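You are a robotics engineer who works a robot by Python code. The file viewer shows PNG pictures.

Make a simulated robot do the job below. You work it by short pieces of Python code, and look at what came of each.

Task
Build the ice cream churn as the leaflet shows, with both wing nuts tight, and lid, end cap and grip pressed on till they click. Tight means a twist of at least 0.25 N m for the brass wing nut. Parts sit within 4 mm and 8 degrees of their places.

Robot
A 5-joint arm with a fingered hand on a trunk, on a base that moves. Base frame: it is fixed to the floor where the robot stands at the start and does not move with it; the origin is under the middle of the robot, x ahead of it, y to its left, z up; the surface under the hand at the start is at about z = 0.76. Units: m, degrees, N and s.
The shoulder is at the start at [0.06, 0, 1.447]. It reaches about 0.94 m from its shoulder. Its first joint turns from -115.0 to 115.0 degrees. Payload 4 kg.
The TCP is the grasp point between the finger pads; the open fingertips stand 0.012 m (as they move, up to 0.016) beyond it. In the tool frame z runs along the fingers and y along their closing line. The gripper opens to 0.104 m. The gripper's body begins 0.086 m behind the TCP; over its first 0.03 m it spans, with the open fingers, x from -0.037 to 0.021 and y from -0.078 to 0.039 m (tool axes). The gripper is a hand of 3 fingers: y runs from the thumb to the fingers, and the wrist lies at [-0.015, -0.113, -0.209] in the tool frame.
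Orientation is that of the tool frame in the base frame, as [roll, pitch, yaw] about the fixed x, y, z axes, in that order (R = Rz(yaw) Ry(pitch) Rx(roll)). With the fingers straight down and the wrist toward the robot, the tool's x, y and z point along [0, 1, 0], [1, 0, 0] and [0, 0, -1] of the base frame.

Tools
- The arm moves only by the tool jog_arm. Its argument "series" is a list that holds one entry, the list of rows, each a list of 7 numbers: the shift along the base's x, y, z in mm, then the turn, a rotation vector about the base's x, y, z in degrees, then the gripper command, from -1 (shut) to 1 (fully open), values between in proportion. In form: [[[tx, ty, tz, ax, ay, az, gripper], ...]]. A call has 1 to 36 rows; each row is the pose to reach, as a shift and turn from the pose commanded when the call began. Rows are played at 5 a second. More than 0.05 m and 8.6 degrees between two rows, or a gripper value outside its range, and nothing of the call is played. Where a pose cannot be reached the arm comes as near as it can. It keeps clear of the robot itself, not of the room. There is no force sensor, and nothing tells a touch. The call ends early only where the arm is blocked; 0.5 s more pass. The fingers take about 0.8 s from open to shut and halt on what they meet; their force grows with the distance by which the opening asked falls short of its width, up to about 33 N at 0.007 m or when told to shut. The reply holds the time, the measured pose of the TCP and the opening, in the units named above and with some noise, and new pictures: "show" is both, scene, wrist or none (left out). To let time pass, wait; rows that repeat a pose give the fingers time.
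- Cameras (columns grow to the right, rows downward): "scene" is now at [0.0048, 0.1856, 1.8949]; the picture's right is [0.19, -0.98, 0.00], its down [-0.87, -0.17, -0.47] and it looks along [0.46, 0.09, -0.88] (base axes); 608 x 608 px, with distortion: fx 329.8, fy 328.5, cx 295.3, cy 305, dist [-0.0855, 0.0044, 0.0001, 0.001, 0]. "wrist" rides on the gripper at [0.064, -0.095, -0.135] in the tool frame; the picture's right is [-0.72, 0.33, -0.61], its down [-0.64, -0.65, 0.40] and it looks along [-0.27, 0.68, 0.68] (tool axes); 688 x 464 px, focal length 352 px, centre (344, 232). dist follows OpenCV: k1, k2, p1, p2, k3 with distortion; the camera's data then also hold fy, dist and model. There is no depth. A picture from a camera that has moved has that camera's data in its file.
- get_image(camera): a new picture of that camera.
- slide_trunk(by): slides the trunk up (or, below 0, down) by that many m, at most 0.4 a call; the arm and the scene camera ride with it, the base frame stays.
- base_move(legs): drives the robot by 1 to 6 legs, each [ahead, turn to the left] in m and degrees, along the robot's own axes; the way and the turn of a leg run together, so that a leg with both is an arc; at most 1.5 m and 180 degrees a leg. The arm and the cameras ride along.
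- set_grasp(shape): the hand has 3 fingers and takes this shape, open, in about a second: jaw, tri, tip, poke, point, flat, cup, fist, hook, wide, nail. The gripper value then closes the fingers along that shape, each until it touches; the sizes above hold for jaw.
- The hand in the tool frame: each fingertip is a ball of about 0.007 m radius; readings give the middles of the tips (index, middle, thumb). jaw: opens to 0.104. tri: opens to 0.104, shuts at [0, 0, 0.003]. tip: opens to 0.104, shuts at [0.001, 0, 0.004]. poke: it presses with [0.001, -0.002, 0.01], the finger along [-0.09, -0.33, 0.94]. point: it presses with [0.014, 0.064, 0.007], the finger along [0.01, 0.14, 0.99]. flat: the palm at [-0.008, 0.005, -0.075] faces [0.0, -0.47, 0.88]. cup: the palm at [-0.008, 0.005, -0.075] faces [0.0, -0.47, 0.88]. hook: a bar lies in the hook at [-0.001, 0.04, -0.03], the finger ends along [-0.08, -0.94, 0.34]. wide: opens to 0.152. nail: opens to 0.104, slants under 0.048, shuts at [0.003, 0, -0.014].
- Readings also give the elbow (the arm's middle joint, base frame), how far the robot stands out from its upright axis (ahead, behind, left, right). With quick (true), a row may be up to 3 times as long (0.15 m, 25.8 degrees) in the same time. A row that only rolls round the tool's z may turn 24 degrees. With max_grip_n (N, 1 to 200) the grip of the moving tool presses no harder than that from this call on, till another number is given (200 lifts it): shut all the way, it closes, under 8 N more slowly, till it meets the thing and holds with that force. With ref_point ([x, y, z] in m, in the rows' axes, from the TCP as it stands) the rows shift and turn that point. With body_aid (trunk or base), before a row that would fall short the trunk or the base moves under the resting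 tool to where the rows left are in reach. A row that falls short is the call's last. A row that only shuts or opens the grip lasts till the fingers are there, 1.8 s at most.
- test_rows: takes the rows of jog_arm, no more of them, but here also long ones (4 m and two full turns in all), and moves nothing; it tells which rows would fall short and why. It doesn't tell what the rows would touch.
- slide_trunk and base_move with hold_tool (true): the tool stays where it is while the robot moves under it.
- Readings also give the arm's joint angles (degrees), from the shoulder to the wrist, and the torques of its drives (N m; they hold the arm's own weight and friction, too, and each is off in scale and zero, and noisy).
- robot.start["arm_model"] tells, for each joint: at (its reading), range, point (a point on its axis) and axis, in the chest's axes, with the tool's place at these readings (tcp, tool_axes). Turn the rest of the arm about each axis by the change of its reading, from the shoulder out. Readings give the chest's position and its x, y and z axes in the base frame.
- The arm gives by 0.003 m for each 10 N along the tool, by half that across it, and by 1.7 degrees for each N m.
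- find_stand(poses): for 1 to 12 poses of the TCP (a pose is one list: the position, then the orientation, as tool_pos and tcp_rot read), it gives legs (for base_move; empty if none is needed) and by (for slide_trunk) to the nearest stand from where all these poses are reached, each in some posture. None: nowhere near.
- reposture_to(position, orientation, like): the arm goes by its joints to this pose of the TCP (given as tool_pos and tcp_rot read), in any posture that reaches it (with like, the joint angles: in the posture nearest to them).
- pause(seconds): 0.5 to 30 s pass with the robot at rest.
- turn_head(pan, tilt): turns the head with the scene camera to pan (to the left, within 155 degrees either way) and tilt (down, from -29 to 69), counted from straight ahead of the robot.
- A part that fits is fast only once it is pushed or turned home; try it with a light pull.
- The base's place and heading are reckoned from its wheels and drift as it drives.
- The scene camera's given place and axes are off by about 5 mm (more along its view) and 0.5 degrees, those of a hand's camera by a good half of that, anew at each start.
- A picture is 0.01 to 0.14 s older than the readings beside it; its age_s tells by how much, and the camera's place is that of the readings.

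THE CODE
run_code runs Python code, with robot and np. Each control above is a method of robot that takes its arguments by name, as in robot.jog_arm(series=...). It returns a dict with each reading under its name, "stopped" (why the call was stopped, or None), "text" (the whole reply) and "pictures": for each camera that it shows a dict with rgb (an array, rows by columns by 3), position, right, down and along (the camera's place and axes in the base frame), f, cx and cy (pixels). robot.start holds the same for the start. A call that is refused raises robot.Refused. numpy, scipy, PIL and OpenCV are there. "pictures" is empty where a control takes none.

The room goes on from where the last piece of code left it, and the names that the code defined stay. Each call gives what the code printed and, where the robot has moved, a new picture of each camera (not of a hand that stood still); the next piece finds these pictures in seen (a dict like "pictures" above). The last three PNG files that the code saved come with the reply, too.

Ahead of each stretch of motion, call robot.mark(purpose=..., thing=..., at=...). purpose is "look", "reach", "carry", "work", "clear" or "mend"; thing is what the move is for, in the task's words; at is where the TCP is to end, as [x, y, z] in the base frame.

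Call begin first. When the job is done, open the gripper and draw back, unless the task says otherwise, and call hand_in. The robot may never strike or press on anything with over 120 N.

Request:
begin()

```text
The code runs in /workdir/runs/start0.
clock: 0.0
tool_pos: [0.2765, 0.1694, 1.0199]
tcp_rot: [-180.0, -0.2, 124.5]
width: 0.1036
shape: jaw
fingertips: [[0.0063, 0.0583, 0.0034], [-0.011, 0.059, 0.0034], [-0.0004, -0.0591, 0.0019]]
joint angles: [-34.9, 67.3, 0.0, 146.5, 0.0, -70.8, 0.4]
joint torques: [0.19, -13.2, 0.09, 3.72, 0.07, -0.71, -0.03]
elbow: [0.3292, 0.1863, 1.5433]
trunk travel left (down, up): [-0.96, 0.03]
robot x, y, heading: [-0.0012, -0.0011, -0.0]
stands out: [0.412, 0.286, 0.326, 0.326]
chest position: [-0.0003, -0.0002, 1.447]
chest axes: [[1.0, 0.0, 0.0], [0.0, 1.0, -0.0002], [0.0, 0.0002, 1.0]]
head pan, tilt: [10.8, 62.1]
at 0 s; pictures: scene, wrist
```

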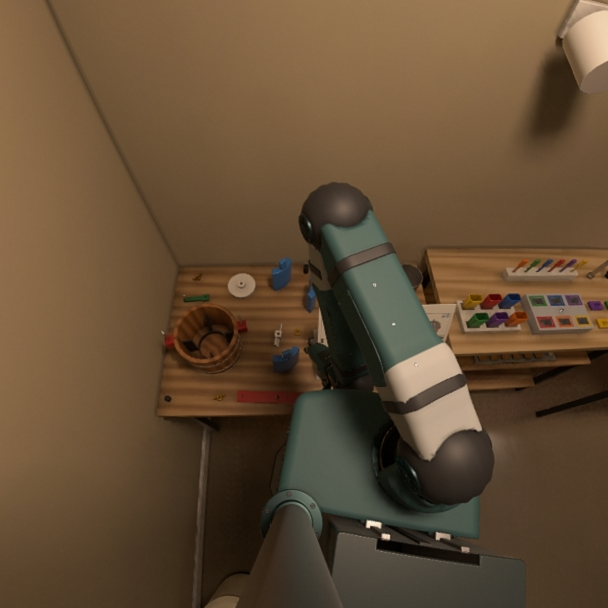

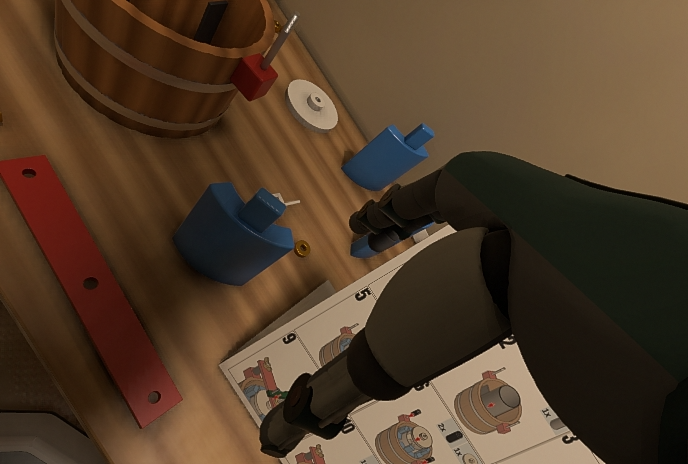

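```python
import numpy as np, cv2, json
from PIL import Image
print(robot.start.keys())
for k,v in robot.start.items():
    if k not in ('pictures','text'): print(k, v)
for k,v in robot.start['pictures'].items():
    print(k, {a:b for a,b in v.items() if a!='rgb'})
s=robot.start['pictures']['scene']['rgb']
Image.fromarray(s[230:440,140:480]).resize((1360,840),Image.LANCZOS).save('a.png')
w=robot.start['pictures']['wrist']['rgb']
Image.fromarray(w).resize((1376,928),Image.LANCZOS).save('b.png')
print([m for m in dir(robot) if not m.startswith('_')])
```

```text
dict_keys(['stopped', 'text', 'clock', 'tool_pos', 'tcp_rot', 'width', 'shape', 'fingertips', 'joint angles', 'joint torques', 'elbow', 'trunk travel left (down, up)', 'robot x, y, heading', 'stands out', 'chest position', 'chest axes', 'head pan, tilt', 'pictures', 'arm_model'])
stopped None
clock 0.0
tool_pos [0.2765, 0.1694, 1.0199]
tcp_rot [-180.0, -0.2, 124.5]
width 0.1036
shape jaw
fingertips [[0.0063, 0.0583, 0.0034], [-0.011, 0.059, 0.0034], [-0.0004, -0.0591, 0.0019]]
joint angles [-34.9, 67.3, 0.0, 146.5, 0.0, -70.8, 0.4]
joint torques [0.19, -13.2, 0.09, 3.72, 0.07, -0.71, -0.03]
elbow [0.3292, 0.1863, 1.5433]
trunk travel left (down, up) [-0.96, 0.03]
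robot x, y, heading [-0.0012, -0.0011, -0.0]
stands out [0.412, 0.286, 0.326, 0.326]
chest position [-0.0003, -0.0002, 1.447]
chest axes [[1.0, 0.0, 0.0], [0.0, 1.0, -0.0002], [0.0, 0.0002, 1.0]]
head pan, tilt [10.8, 62.1]
arm_model {'at': [-34.88, 67.29, 0.0, 146.55, 0.0, -70.84, 0.42], 'range': [[-112.0, 112.0], [-18.0, 155.0], [0.0, 0.0], [2.0, 147.0], [0.0, 0.0], [-115.0, 115.0], [-172.0, 172.0]], 'point': [[0.06, -0.0002, -0.0999], [0.06, -0.0002, 0.0001], [0.137, 0.0535, 0.0394], [0.3286, 0.187, 0.0967], [0.3022, 0.1687, -0.0184], [0.1921, 0.0919, -0.2187], [0.2267, 0.116, -0.2746]], 'axis': [[0.0, 0.0002, -1.0], [-0.5719, 0.8203, 0.0001], [0.0, 0.0, 0.0], [-0.5719, 0.8203, 0.0001], [0.0, 0.0, 0.0], [-0.5719, 0.8203, 0.0001], [0.4937, 0.3443, -0.7985]], 'slides': [False, False, False, False, False, False, False], 'tcp': [0.2765, 0.1695, -0.4279], 'tool_axes': [[-0.5671, 0.8236, 0.0045], [0.8236, 0.5671, 0.0002], [-0.0025, 0.0038, -1.0]]}
scene {'position': array([0.0048, 0.1856, 1.8949]), 'right': array([ 1.880e-01, -9.822e-01,  2.000e-04]), 'down': array([-0.8676, -0.1662, -0.4686]), 'along': array([ 0.4603,  0.088 , -0.8834]), 'f': 329.8, 'cx': 295.3, 'cy': 305.0, 'fy': 328.5, 'dist': array([-0.0855,  0.0044,  0.0001,  0.001 ,  0.    ]), 'model': 'radial', 'age_s': 0.056}
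wrist {'position': array([0.1613, 0.1692, 1.1542]), 'right': array([ 0.6788, -0.4097,  0.6095]), 'down': array([-0.1765, -0.8966, -0.4061]), 'along': array([ 0.7129,  0.1681, -0.6809]), 'f': 352.2, 'cx': 344.0, 'cy': 232.0, 'age_s': 0.031}
['Refused', 'start']
at 0 s; pictures: a.png, b.png
```

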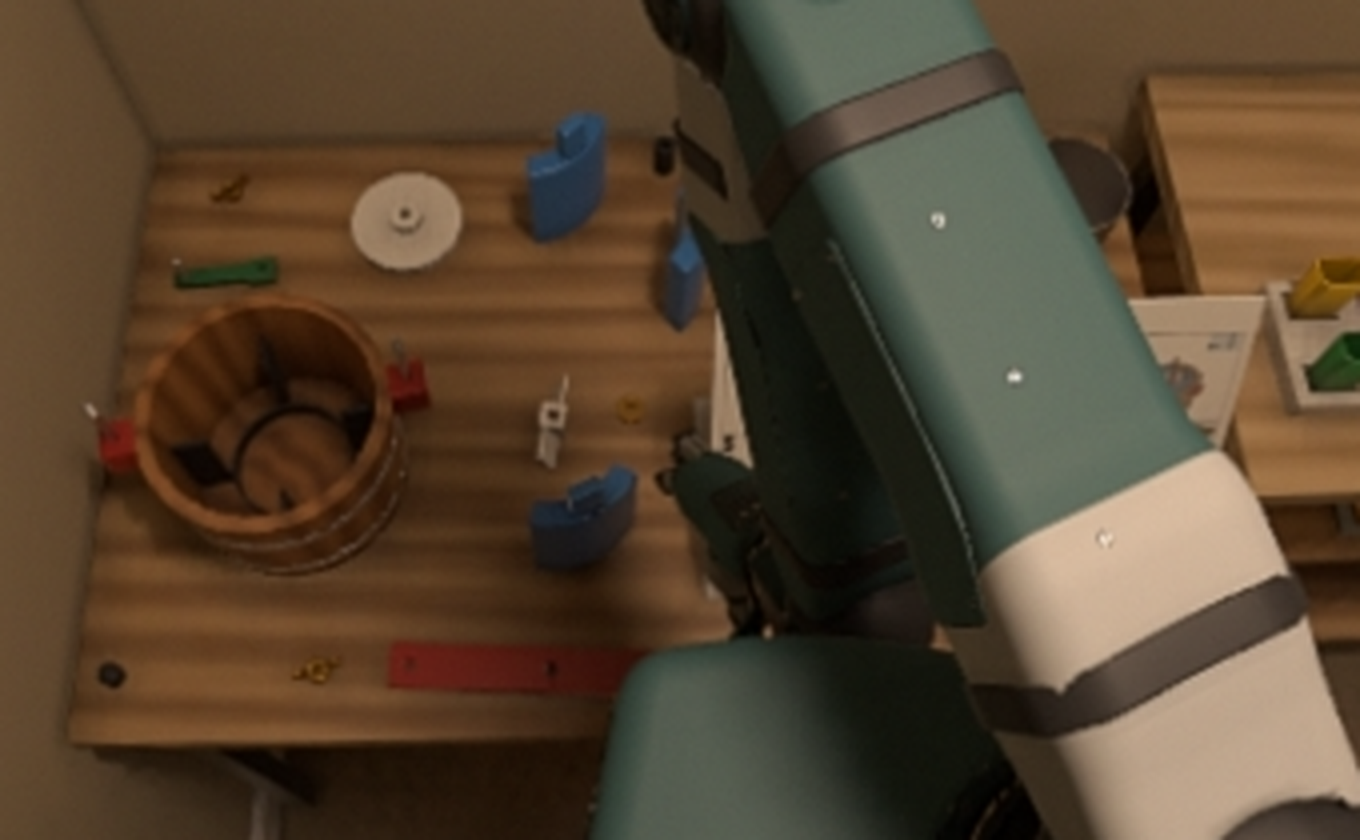

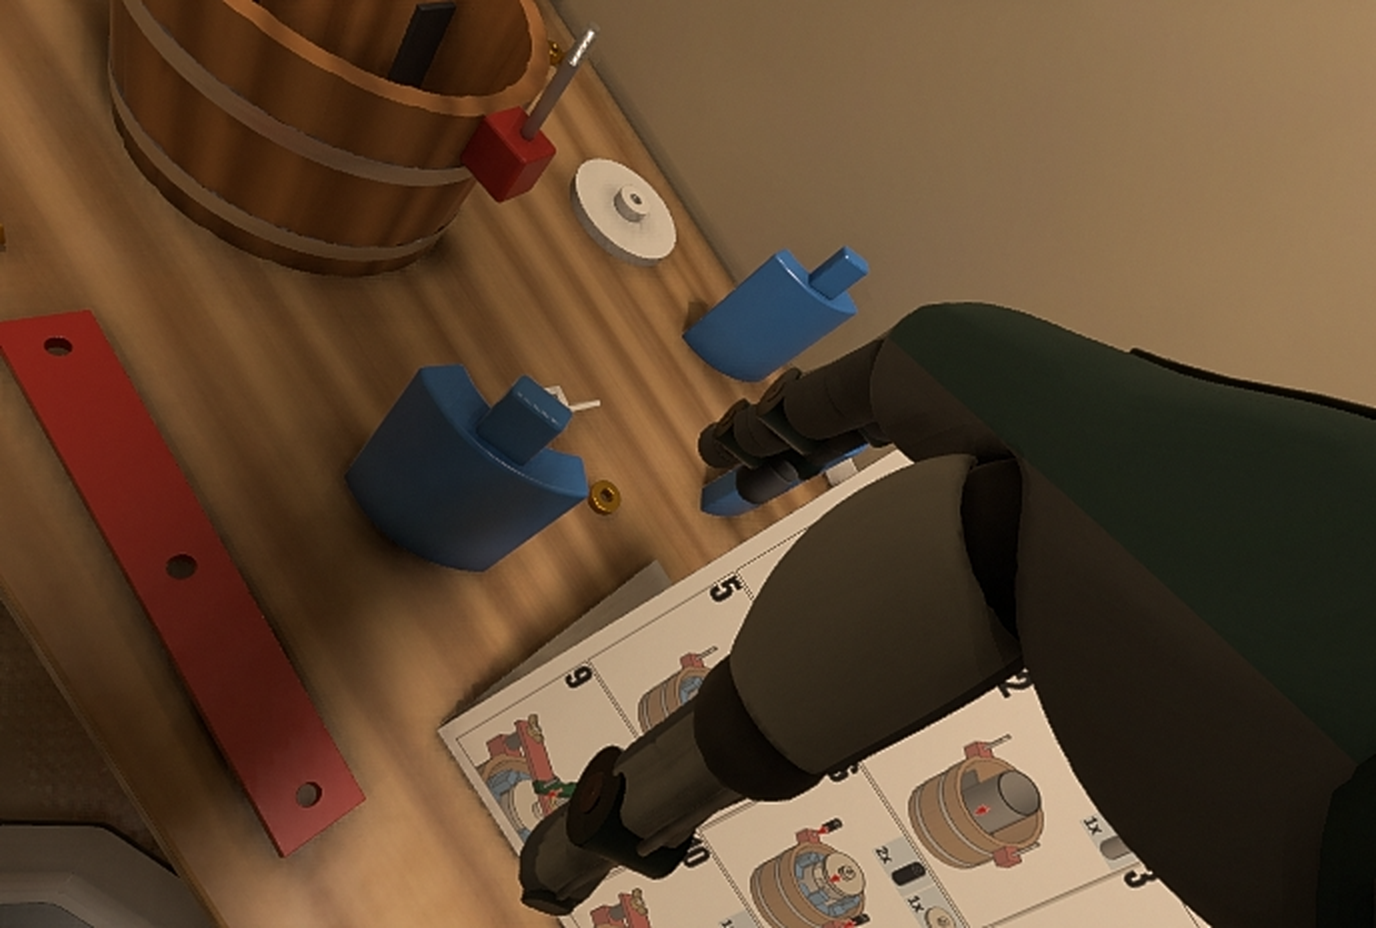

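```python
from scipy.spatial.transform import Rotation as Rot
from scipy.optimize import least_squares
np.set_printoptions(precision=4,suppress=True,linewidth=160)
def camK(p):
    return np.array([[p['f'],0,p['cx']],[0,p.get('fy',p['f']),p['cy']],[0,0,1.]]), np.array(p.get('dist',np.zeros(5)),float)
def camR(p):
    M=np.array([p['right'],p['down'],p['along']],float)
    U,_,Vt=np.linalg.svd(M); return U@Vt
def ray(p,u,v):
    K,d=camK(p)
    xy=cv2.undistortPointsIter(np.array([[[u,v]]],float),K,d,None,None,(3,50,1e-9))[0,0]
    r=camR(p).T@np.array([xy[0],xy[1],1.]); return np.array(p['position'],float), r/np.linalg.norm(r)
def onz(p,u,v,z):
    o,r=ray(p,u,v); return o+r*(z-o[2])/r[2]
def proj(p,P):
    P=np.atleast_2d(np.array(P,float)); K,d=camK(p)
    Q=(P-p['position'])@camR(p).T
    uv,_=cv2.projectPoints(Q,np.zeros(3),np.zeros(3),K,d); return uv[:,0]
def tri(obs):
    A=np.zeros((3,3));b=np.zeros(3)
    for p,u,v in obs:
        o,r=ray(p,u,v); M=np.eye(3)-np.outer(r,r); A+=M;b+=M@o
    X=np.linalg.solve(A,b)
    return X,[np.round(proj(p,X)[0]-[u,v],1) for p,u,v in obs]
def crop(p,x0,y0,x1,y1,s,name,grid=None,gain=1.0,pts=None):
    im=p['rgb'] if isinstance(p,dict) else p
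    c=im[y0:y1,x0:x1].astype(float)
    if gain!=1: c=255*(c/255)**(1/gain)
    c=cv2.resize(np.clip(c,0,255).astype(np.uint8),None,fx=s,fy=s,interpolation=cv2.INTER_CUBIC)
    c=np.ascontiguousarray(c)
    if grid:
        for x in range((x0//grid+1)*grid,x1,grid):
            X=int((x-x0+.5)*s); cv2.line(c,(X,0),(X,8),(255,255,0),1); cv2.putText(c,str(x),(X-12,20),0,0.4,(255,255,0),1)
        for y in range((y0//grid+1)*grid,y1,grid):
            Y=int((y-y0+.5)*s); cv2.line(c,(0,Y),(8,Y),(255,255,0),1); cv2.putText(c,str(y),(10,Y+4),0,0.4,(255,255,0),1)
    if pts is not None:
        for u,v in pts: cv2.circle(c,(int((u-x0+.5)*s),int((v-y0+.5)*s)),1,(0,255,0),-1)
    if name: Image.fromarray(c).save(name)
    return c
S0=robot.start['pictures']['scene'];W0=robot.start['pictures']['wrist']
def sp(x,y): return (140+x/4-.5,230+y/4-.5)
def wp(x,y): return (x/2-.5,y/2-.5)
for n,a,b in [('bar hole L',(409,663),(57,346)),('bar hole M',(551,667),(180,566)),('washer',(629,409),(604,495)),('lid knob',(405,214),(637,199)),('stud R top',(396,343),(592,29)),('block R',(404,375),(528,133)),('pack near tab',(586,487),(541,400)),('pack far tab',(574,125),(855,257))]:
    print(n,tri([(S0,*sp(*a)),(W0,*wp(*b))]))
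for n,a in [('tbl FL',(68,742)),('tbl BL',(158,150)),('tbl F',(600,740)),('tbl BR',(1110,130)),('wn1',(230,188)),('wn2',(317,670)),('cap',(111,675)),('crank l',(178,280)),('crank r',(275,272)),('dasher',(550,430)),('blk',(663,168)),('pack3',(680,300)),('can',(1090,220))]:
    print(n,onz(S0,*sp(*a),0.76))
```

```text
bar hole L (array([0.2143, 0.4153, 0.7418]), [array([-0.1,  1.6]), array([ 6.6, -1.7])])
bar hole M (array([0.2404, 0.2958, 0.714 ]), [array([-0. ,  1.6]), array([ 5.8, -2.6])])
washer (array([0.4976, 0.2701, 0.7357]), [array([ 1. , -0.2]), array([-1.8, -1.9])])
lid knob (array([0.6496, 0.5306, 0.7698]), [array([ 0.3, -0.2]), array([-0.7, -0.5])])
stud R top (array([0.4168, 0.444 , 0.9734]), [array([ 0.3, -0.2]), array([-1. , -0.6])])
block R (array([0.4241, 0.4514, 0.8953]), [array([ 0.3, -0.2]), array([-0.9, -0.5])])
pack near tab (array([0.3545, 0.2815, 0.8989]), [array([ 0.3, -0.2]), array([-1.1, -0.7])])
pack far tab (array([0.6845, 0.3602, 0.9179]), [array([ 0.2, -0. ]), array([-0.3, -0.3])])
tbl FL [0.0923 0.6807 0.76  ]
tbl BL [0.6825 0.8135 0.76  ]
tbl F [0.1846 0.2396 0.76  ]
tbl BR [ 0.897  -0.1694  0.76  ]
wn1 [0.651  0.7218 0.76  ]
wn2 [0.1949 0.489  0.76  ]
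cap [0.1541 0.6639 0.76  ]
crank l [0.5373 0.7377 0.76  ]
crank r [0.5644 0.6444 0.76  ]
dasher [0.4509 0.3399 0.76  ]
blk [0.758  0.2878 0.76  ]
pack3 [0.6087 0.2446 0.76  ]
can [ 0.7788 -0.1502  0.76  ]
at 0 s; pictures: none, as the robot has not moved
```

```python
AM=robot.start['arm_model']
IDX=[0,1,3,5,6]
Q0=np.array(AM['at'])[IDX]; RNG=np.array(AM['range'])[IDX]
PT=np.array(AM['point'])[IDX]; AX=np.array(AM['axis'])[IDX]; AX/=np.linalg.norm(AX,axis=1)[:,None]
TCP0=np.array(AM['tcp']); R0=np.array(AM['tool_axes']).T
U,_,Vt=np.linalg.svd(R0);R0=U@Vt
def fk_chest(q,full=False):
    R=np.eye(3);t=np.zeros(3);pts=[]
    for i in range(5):
        Ri=Rot.from_rotvec(AX[i]*np.radians(q[i]-Q0[i])).as_matrix()
        pts.append(R@PT[i]+t)
        t=R@(PT[i]-Ri@PT[i])+t; R=R@Ri
    if full: return R@TCP0+t,R@R0,pts
    return R@TCP0+t,R@R0
print('roll axis in tool',R0.T@AX[4],'pt',R0.T@(PT[4]-TCP0),'wrist',R0.T@(PT[3]-TCP0))
print('links',np.linalg.norm(PT[2]-PT[1]),np.linalg.norm(PT[3]-PT[2]),np.linalg.norm(PT[4]-PT[3]))
for q in ([0,0,0,0,0],[0,90,0,0,0],[0,90,90,0,0]):
    p,R,pts=fk_chest(q,True);print(q,p,np.array(pts),R,sep='\n')
for n,a,b in [('leaf BL',(706,597),(438,732)),('5',(730,443),(727,590))]:
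    print(n,tri([(S0,*sp(*a)),(W0,*wp(*b))]))
for z in (0.85,0.9,0.95): print(z,onz(S0,*sp(720,310),z),onz(S0,*sp(1265,298),z))
crop(S0,295,280,465,400,7,'a.png',grid=10,gain=1.3);
```

```text
roll axis in tool [-0.      0.6018  0.7986] pt [-0.0151 -0.0713 -0.1534] wrist [-0.0151 -0.1135 -0.2093]
links 0.3413522520798713 0.3565857821057929 0.07001985432718354
[0, 0, 0, 0, 0]
[0.0952 0.0148 0.9295]
[[ 0.06   -0.0002 -0.0999]
 [ 0.06   -0.0002  0.0001]
 [ 0.0973 -0.0003  0.3394]
 [ 0.0599 -0.0003  0.694 ]
 [ 0.0599 -0.0004  0.764 ]]
[[-0.     -0.7987  0.6018]
 [ 1.     -0.0001 -0.0001]
 [ 0.0001  0.6018  0.7987]]
[0, 90, 0, 0, 0]
[ 0.9894  0.0149 -0.0351]
[[ 0.06   -0.0002 -0.0999]
 [ 0.06   -0.0002  0.0001]
 [ 0.3993 -0.0002 -0.0372]
 [ 0.7539 -0.0002  0.0002]
 [ 0.824  -0.0002  0.0002]]
[[-0.0001  0.6018  0.7987]
 [ 1.     -0.      0.0001]
 [ 0.0001  0.7987 -0.6018]]
[0, 90, 90, 0, 0]
[ 0.4014  0.015  -0.6273]
[[ 0.06   -0.0002 -0.0999]
 [ 0.06   -0.0002  0.0001]
 [ 0.3993 -0.0002 -0.0372]
 [ 0.4367 -0.0001 -0.3918]
 [ 0.4368 -0.0002 -0.4619]]
[[-0.0001  0.7987 -0.6018]
 [ 1.      0.0002  0.0001]
 [ 0.0002 -0.6018 -0.7987]]
leaf BL (array([0.3411, 0.1647, 0.6885]), [array([1.8, 0.6]), array([-1.2, -5.6])])
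5 (array([0.4101, 0.1701, 0.9047]), [array([1.7, 0.3]), array([-2.3, -5.1])])
0.85 [0.5575 0.2031 0.85  ] [ 0.6639 -0.2869  0.85  ]
0.9 [0.5311 0.2023 0.9   ] [ 0.6324 -0.2643  0.9   ]
0.95 [0.5046 0.2014 0.95  ] [ 0.6009 -0.2417  0.95  ]
at 0 s; pictures: a.png
```

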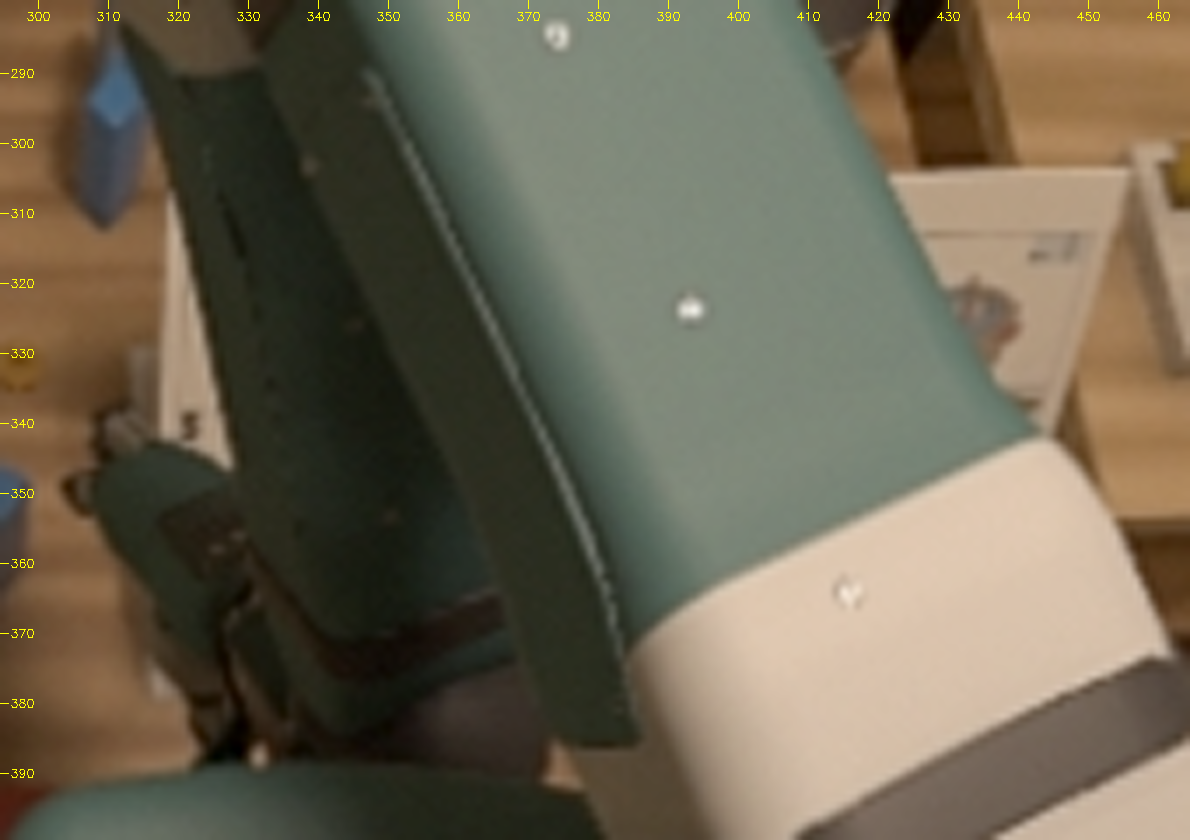

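```python
ST=dict(robot.start)
def rpy2R(r): return Rot.from_euler('xyz',r,degrees=True).as_matrix()
def R2rpy(R): return Rot.from_matrix(R).as_euler('xyz',degrees=True)
def Rz(a): return Rot.from_euler('z',a,degrees=True).as_matrix()
def Ry(a): return Rot.from_euler('y',a,degrees=True).as_matrix()
def Rx(a): return Rot.from_euler('x',a,degrees=True).as_matrix()
def qnow(st=None): return np.array((st or ST)['joint angles'])[IDX]
def chest(st=None):
    st=st or ST; A=np.array(st['chest axes']); return np.array(st['chest position']),np.degrees(np.arctan2(A[0][1],A[0][0]))
def shoulder(ch=None):
    c,h=ch or chest(); return c+Rz(h)@[0.06,0,0]
def Rloc(phi,q7): return fk_chest([0,60,90,30-phi,q7])[1]
WR=np.array([-0.0151,-0.1135,-0.2093])
def poseR(p,phi,q7,ch=None):
    s=shoulder(ch); Rl=Rloc(phi,q7); d=-(Rl@WR)[1]
    v=np.array(p)-s; az=np.degrees(np.arctan2(v[1],v[0])-np.arcsin(d/np.hypot(v[0],v[1])))
    return Rz(az)@Rl,az
def ik(p,phi,q7,ch=None):
    c,h=ch or chest(); R,az=poseR(p,phi,q7,(c,h)); s=shoulder((c,h))
    w=Rz(-az)@(np.array(p)+R@WR-s); r,z=w[0],w[2]
    L1,L2=0.34135,0.35659; a1=np.degrees(np.arctan2(0.0373,0.3393)); a2=np.degrees(np.arctan2(-0.0374,0.3546))
    D=np.hypot(r,z); cE=(D*D-L1*L1-L2*L2)/(2*L1*L2)
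    if abs(cE)>1: return None
    E=np.degrees(np.arccos(cE)); t1=np.degrees(np.arctan2(r,z)-np.arctan2(L2*np.sin(np.radians(E)),L1+L2*cE))
    q2=t1-a1; q4=E+a1-a2
    return np.array([-((az-h+180)%360-180),q2,q4,180-phi-q2-q4,q7])
def okq(q,m=1): return q is not None and np.all(q>RNG[:,0]+m) and np.all(q<RNG[:,1]-m)
def fk(q,ch=None):
    c,h=ch or chest(); p,R=fk_chest(q); return c+Rz(h)@p,Rz(h)@R
print(ik(ST['tool_pos'],37,0.4),qnow())
# wrist camera in tool frame
Rt=rpy2R(ST['tcp_rot']); CAMP=Rt.T@(W0['position']-ST['tool_pos']); CAMR=camR(W0)@Rt
print(CAMP,CAMR)
def wcam(p,R):
    M=CAMR@R.T; return dict(position=p+R@CAMP,right=M[0],down=M[1],along=M[2],f=352.2,cx=344.,cy=232.)
BL=onz(W0,219,366,0.765);print(BL)
e=np.array([np.sin(np.radians(11.5)),-np.cos(np.radians(11.5)),0])
TL=onz(S0,*sp(720,308),0.97);TR=onz(S0,*sp(1265,298),0.97);BR=BL+TR-TL
print(TL,TR,BR,np.linalg.norm(TR-TL),np.linalg.norm(TL-BL))
HM=np.zeros((464,688),np.uint8)
cv2.fillPoly(HM,[np.array([(688,205),(565,175),(470,150),(440,170),(348,215),(370,280),(360,335),(285,380),(258,440),(275,460),(410,400),(510,335),(600,464),(688,464)])],90)
ims=[]
for q in ([10,67.3,146.5,-70.8,0],[25,67.3,146.5,-70.8,0],[15,58,146,-62,0],[20,58,146,-62,-20],[10,58,146,-62,30],[25,58,146,-62,30]):
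    p,R=fk(q);c=wcam(p,R);im=HM.copy()
    cv2.polylines(im,[proj(c,[TL,TR,BR,BL]).astype(int)],True,255,2);cv2.putText(im,str(q),(10,450),0,.7,255,2);cv2.rectangle(im,(0,0),(687,463),255,2);ims.append(im);print(q,p,c['position'])
Image.fromarray(np.vstack([np.hstack(ims[:2]),np.hstack(ims[2:4]),np.hstack(ims[4:])])).save('a.png')
```

```text
[-34.831   67.0722 146.6558 -70.7279   0.4   ] [-34.9  67.3 146.5 -70.8   0.4]
[ 0.0656 -0.0951 -0.1341] [[-0.7199  0.3273 -0.612 ]
 [-0.6404 -0.6533  0.4039]
 [-0.2676  0.6827  0.68  ]]
[0.3111 0.159  0.765 ]
[0.4958 0.2014 0.97  ] [ 0.5882 -0.2326  0.97  ] [ 0.4035 -0.275   0.765 ] 0.44373182046530624 0.2791977476449149
[10, 67.3, 146.5, -70.8, 0] [ 0.3329 -0.0332  1.0188] [0.2507 0.0479 1.1529]
[25, 67.3, 146.5, -70.8, 0] [ 0.3151 -0.1028  1.0188] [ 0.2566 -0.0032  1.1529]
[15, 58, 146, -62, 0] [ 0.3675 -0.0672  1.0488] [0.2904 0.0213 1.1812]
[20, 58, 146, -62, -20] [ 0.3538 -0.1052  1.0469] [ 0.2671 -0.0063  1.1653]
[10, 58, 146, -62, 30] [ 0.3844 -0.0264  1.0564] [0.3229 0.0397 1.2086]
[25, 58, 146, -62, 30] [ 0.3666 -0.1095  1.0564] [ 0.3243 -0.0298  1.2085]
at 0 s; pictures: a.png
```

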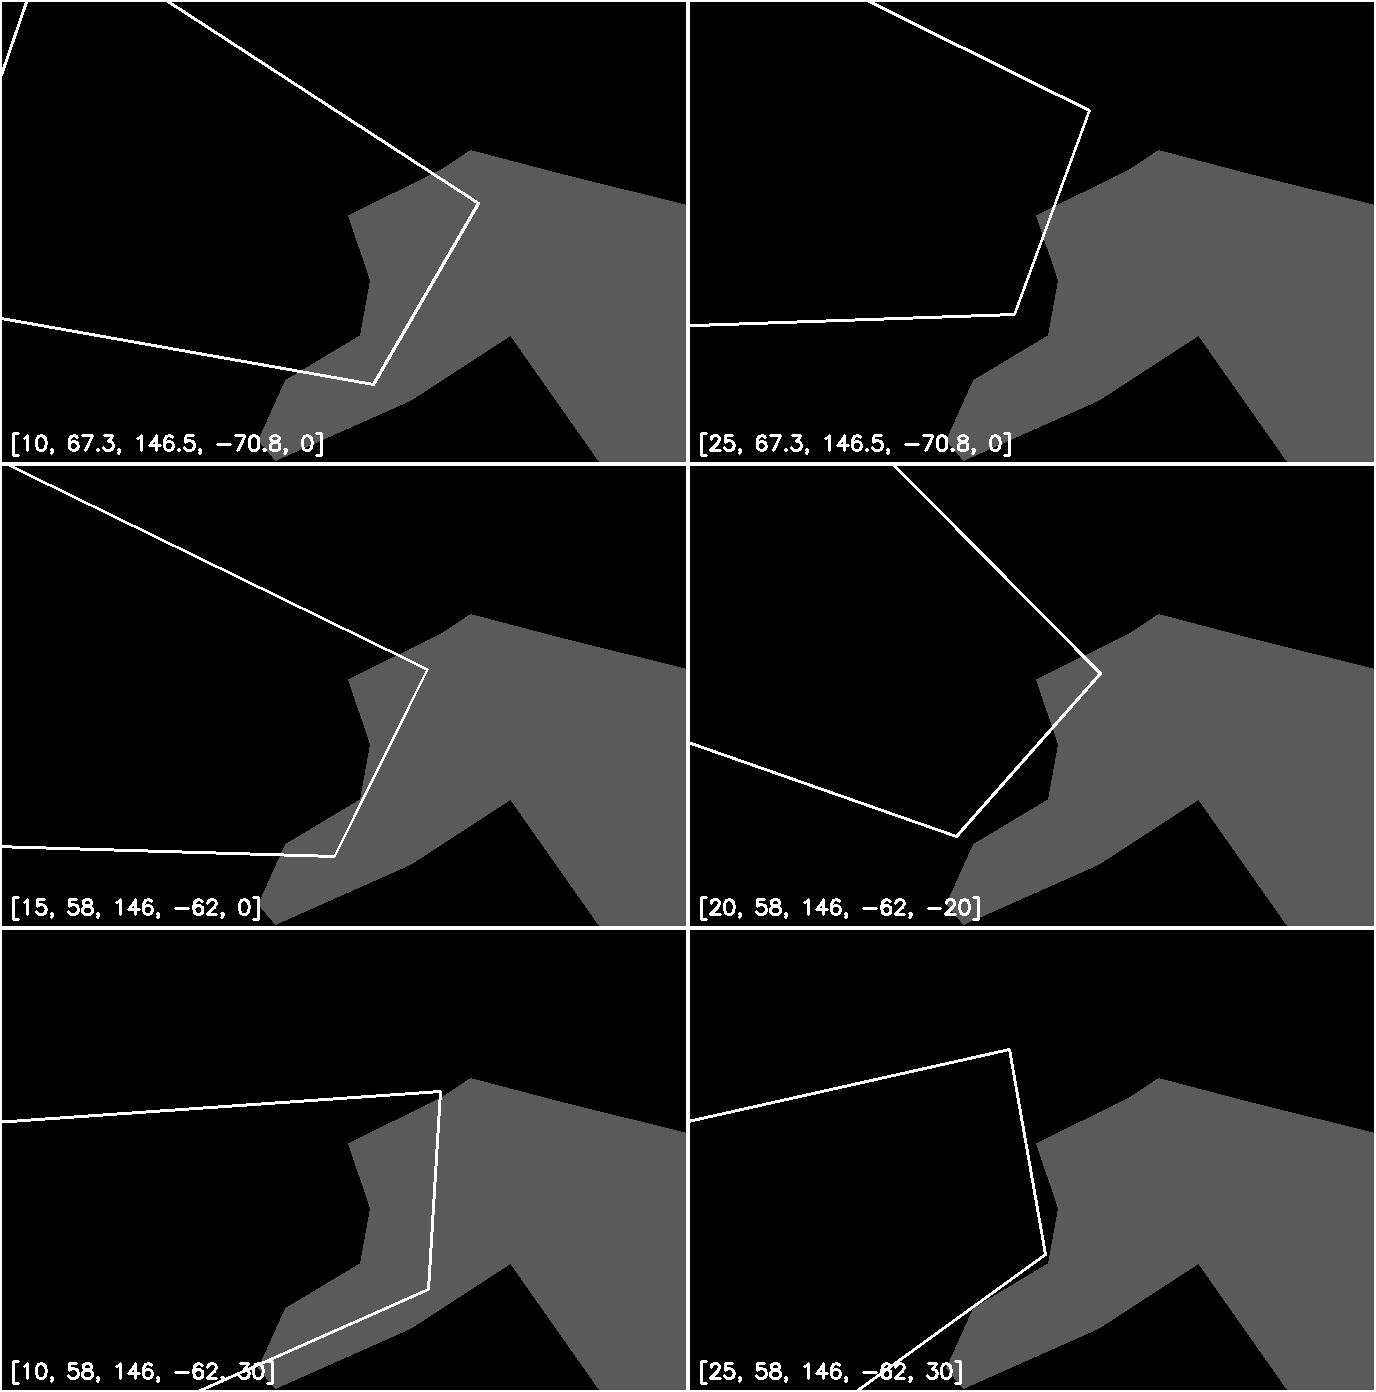

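```python
CMD=dict(p=np.array(ST['tool_pos']),R=rpy2R(ST['tcp_rot']),g=1.0)
LOG=[];PIC={}
def upd(r):
    for k,v in r.items():
        if k not in('pictures','text'): ST[k]=v
    LOG.append({k:v for k,v in r.items() if k!='pictures'})
def meas(): return np.array(ST['tool_pos']),rpy2R(ST['tcp_rot'])
def sync(): CMD['p'],CMD['R']=meas()
def brief():
    p,R=meas();q=qnow()
    print('t',ST['clock'],'tcp',p,'err mm',np.round((p-CMD['p'])*1e3,1),'rot',np.round(Rot.from_matrix(R@CMD['R'].T).as_rotvec(degrees=True),1),'w',ST['width'],'q',q,'phi %.1f'%(180-q[1:4].sum()),'tq',np.array(ST['joint torques'])[IDX],'ch',ST['chest position'],'stop',ST['stopped'])
def rows_of(poses):
    return [[*map(float,np.round((p-CMD['p'])*1e3,2)),*map(float,np.round(Rot.from_matrix(R@CMD['R'].T).as_rotvec(degrees=True),3)),float(np.clip(g,-1,1))] for p,R,g in poses]
def play(poses,quiet=False,**kw):
    poses=list(poses);r=None
    while poses:
        n=min(36,len(poses))
        for i in range(1,n):   # keep the rotation vector of a call under 170 degrees
            if Rot.from_matrix(poses[i][1]@CMD['R'].T).magnitude()>np.radians(170): n=i;break
        ch,poses=poses[:n],poses[n:]
        r=robot.jog_arm(series=[rows_of(ch)],**kw);upd(r)
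        CMD['p'],CMD['R'],CMD['g']=np.array(ch[-1][0]),ch[-1][1],ch[-1][2]
        if r['stopped'] or 'short' in r['text']:
            print('!!',r['text'][:600]);brief();raise RuntimeError('stopped')
    if not quiet: brief()
    return r
def retime(path,v=0.035,w=7.0,ease=True,minn=1):
    # path: dense list of (p,R,g); rows at an even pace with soft start and end
    s=[0]
    for a,b in zip(path[:-1],path[1:]):
        s.append(s[-1]+max(np.linalg.norm(b[0]-a[0])/v,np.degrees(Rot.from_matrix(b[1]@a[1].T).magnitude())/w,1e-6))
    s=np.array(s);L=s[-1]
    if ease and L>1.5:
        n=max(minn,int(np.ceil(L+1.2)));wt=np.ones(n);wt[0]=wt[-1]=0.4
    else: n=max(minn,int(np.ceil(L)));wt=np.ones(n)
    out=[]
    for x in np.cumsum(wt)/wt.sum()*L:
        i=min(np.searchsorted(s,x,'right')-1,len(path)-2);f=(x-s[i])/(s[i+1]-s[i]);a,b=path[i],path[i+1]
        out.append((a[0]+f*(b[0]-a[0]),Rot.from_rotvec(f*Rot.from_matrix(b[1]@a[1].T).as_rotvec()).as_matrix()@a[1],a[2]+f*(b[2]-a[2])))
    return out
def jpath(qa,qb,g=None,n=60):
    g=CMD['g'] if g is None else g
    return [(*fk(np.array(qa)+(np.array(qb)-qa)*t),CMD['g']+(g-CMD['g'])*t) for t in np.linspace(0,1,n)]
def snap(cam,name=None,n=1):
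    ps=[]
    for i in range(n):
        r=robot.get_image(camera=cam);ps.append(r['pictures'][cam])
    p=dict(ps[-1]);p['rgb']=np.mean([x['rgb'] for x in ps],0).round().astype(np.uint8)
    for k in('position','right','down','along'): p[k]=np.mean([x[k] for x in ps],0)
    p['st']=dict(ST)
    if name: PIC[name]=p
    return p
qa=qnow();qb=np.array([-10,62,145.5,-65,0]);qc=np.array([16,60,145,-62,0])
robot.mark(purpose='look',thing='leaflet',at=fk(qc)[0].tolist())
r=play(retime(jpath(qa,qb)));print(r['text'])
L1=snap('wrist','L1',3)
r=play(retime(jpath(qb,qc)))
L2=snap('wrist','L2',3);S1=snap('scene','S1',4)
crop(L1,0,0,688,464,2,'a.png',gain=1.2);crop(L2,0,0,688,464,2,'b.png',gain=1.2);crop(S1,145,235,465,435,4,'c.png',grid=20,gain=1.2);
```

```text
t 1.6 tcp [0.3544 0.0664 1.0335] err mm [ 0.  -0.6  0.2] rot [-0.1 -0.   0.1] w 0.1036 q [-10.   62.  145.5 -64.9  -0.1] phi 37.4 tq [  0.72 -13.05   3.14  -0.83  -0.06] ch [-0.0002, -0.0004, 1.447] stop None
clock: 1.6
tool_pos: [0.3544, 0.0664, 1.0335]
tcp_rot: [179.5, 0.1, 100.1]
width: 0.1036
shape: jaw
fingertips: [[0.0063, 0.0583, 0.0034], [-0.011, 0.059, 0.0034], [-0.0004, -0.0591, 0.0019]]
joint angles: [-10.0, 62.0, 0.0, 145.5, 0.0, -64.9, -0.1]
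joint torques: [0.72, -13.05, 0.28, 3.14, 0.08, -0.83, -0.06]
elbow: [0.3706, 0.0557, 1.5748]
joints allow a turn about the tool's z of: [0.0, 0.0]
trunk travel left (down, up): [-0.96, 0.03]
robot x, y, heading: [-0.0012, -0.0011, -0.0]
stands out: [0.447, 0.286, 0.326, 0.326]
chest position: [-0.0002, -0.0004, 1.447]
chest axes: [[1.0, 0.0, -0.0001], [0.0, 1.0, 0.0], [0.0001, 0.0, 1.0]]
head pan, tilt: [10.8, 62.1]
t 3.3 tcp [ 0.3623 -0.0692  1.0368] err mm [ 0.3  2.3 -1.1] rot [-0.  0. -0.] w 0.1036 q [ 15.9  60.3 145.  -62.3   0.1] phi 37.0 tq [  0.94 -13.23   2.52  -0.82  -0.02] ch [-0.0002, -0.0002, 1.447] stop None
at 3 s; pictures: scene, wrist, a.png, b.png, c.png
```

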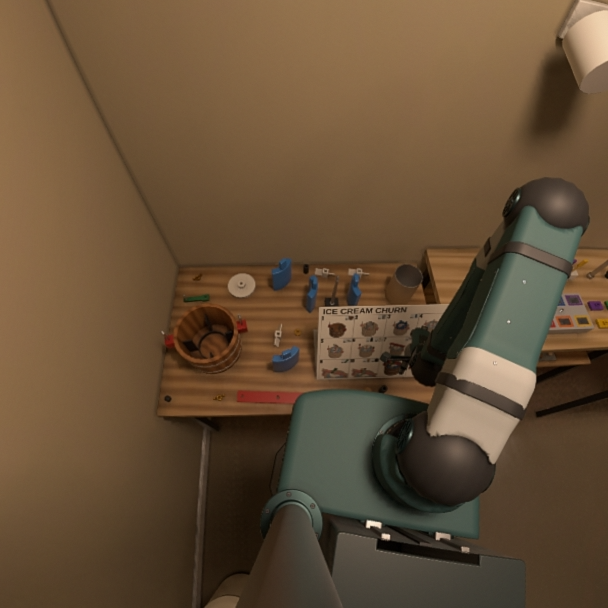

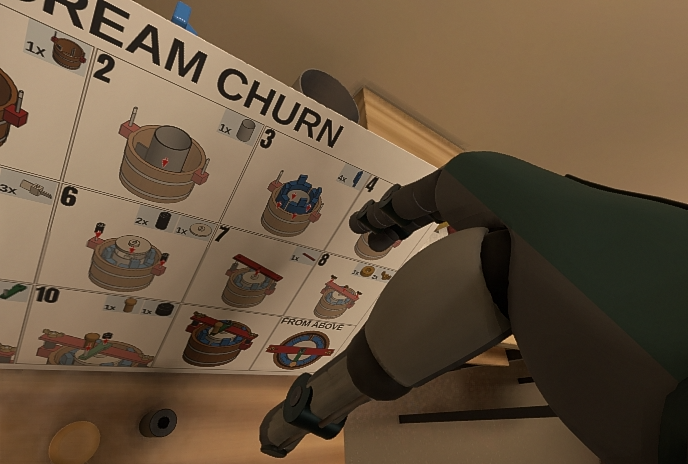

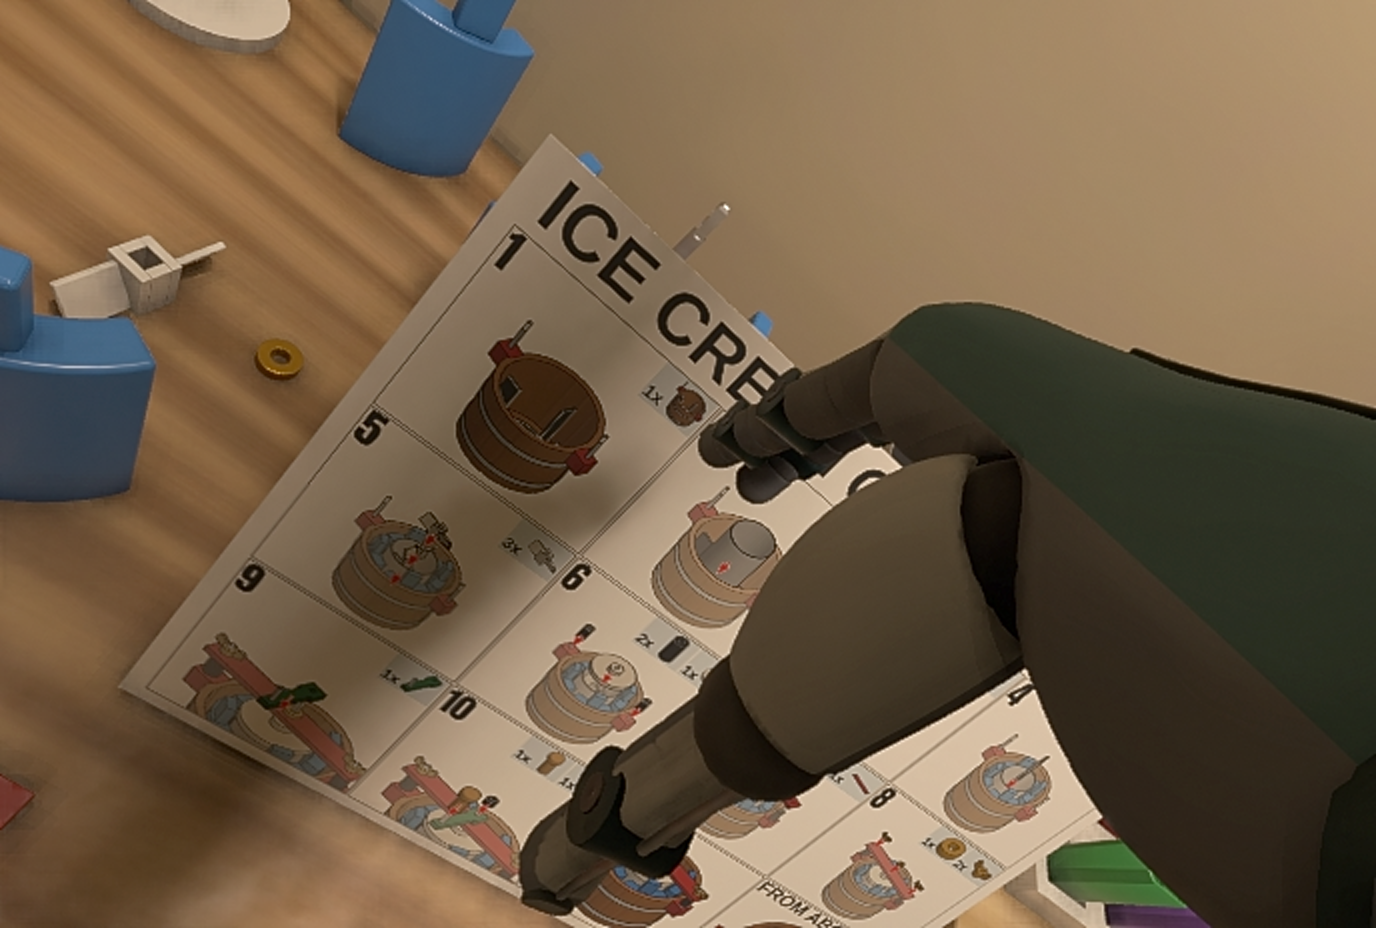

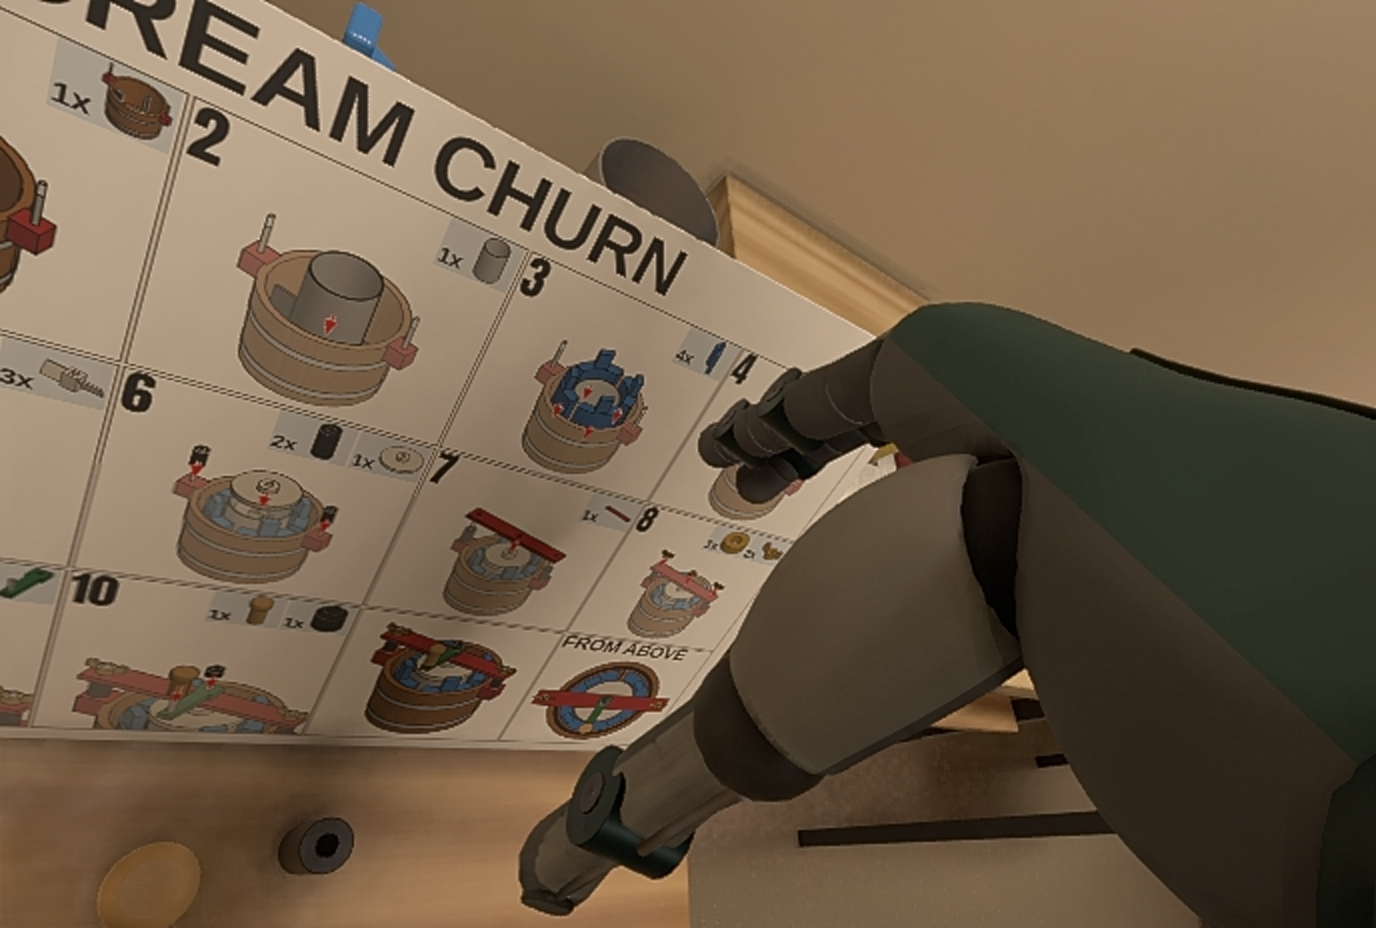

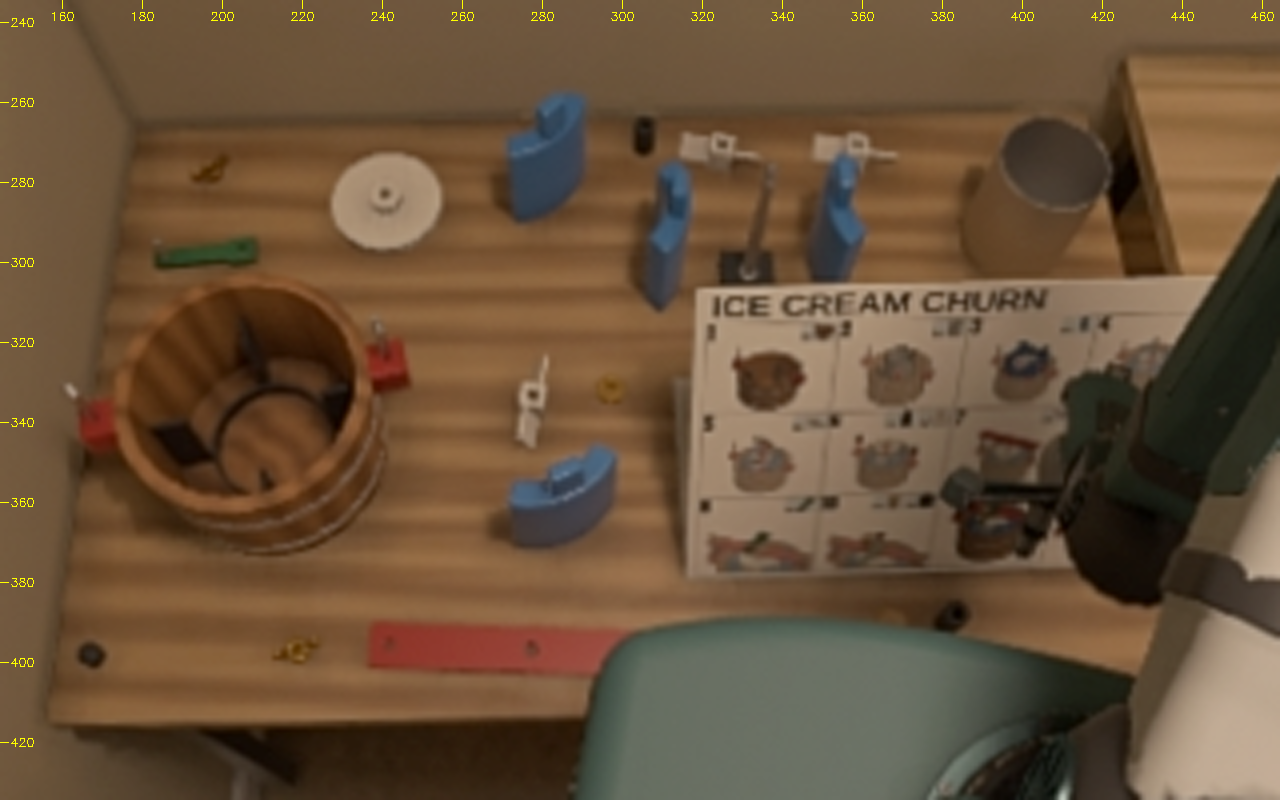

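```python
# panel grid corners (col,row) in the 2x pictures
g1={(0,0):(517,226),(1,0):(722,410),(0,1):(375,405),(1,1):(574,554),(0,2):(250,560),(1,2):(450,685),(0,3):(148,690),(1,3):(348,790)}
g2={(1,0):(190,97),(2,0):(528,251),(3,0):(733,349),(1,1):(120,364),(2,1):(438,447),(3,1):(641,503),(1,2):(67,566),(2,2):(366,606),(3,2):(563,632),(1,3):(32,728),(3,3):(500,741)}
def Hof(g,W=600,Hh=480):
    return cv2.findHomography(np.array([wp(*v) for v in g.values()],float),np.array([(k[0]*W,k[1]*Hh) for k in g],float))[0]
L1h=snap('wrist','L2b',8)
A=cv2.warpPerspective(L1['rgb'],Hof(g1),(2400,1440),flags=cv2.INTER_CUBIC)
B=cv2.warpPerspective(L1h['rgb'],Hof(g2),(2400,1440),flags=cv2.INTER_CUBIC)
gam=lambda a:(255*(a/255.)**0.7).astype(np.uint8)
Image.fromarray(gam(A[:,:1200])).save('a.png');Image.fromarray(gam(B[:,600:1800])).save('b.png')
Image.fromarray(gam(np.hstack([A[:,1800:],B[:,1800:]]))).save('c.png')
```

```text
at 3 s; pictures: a.png, b.png, c.png
```

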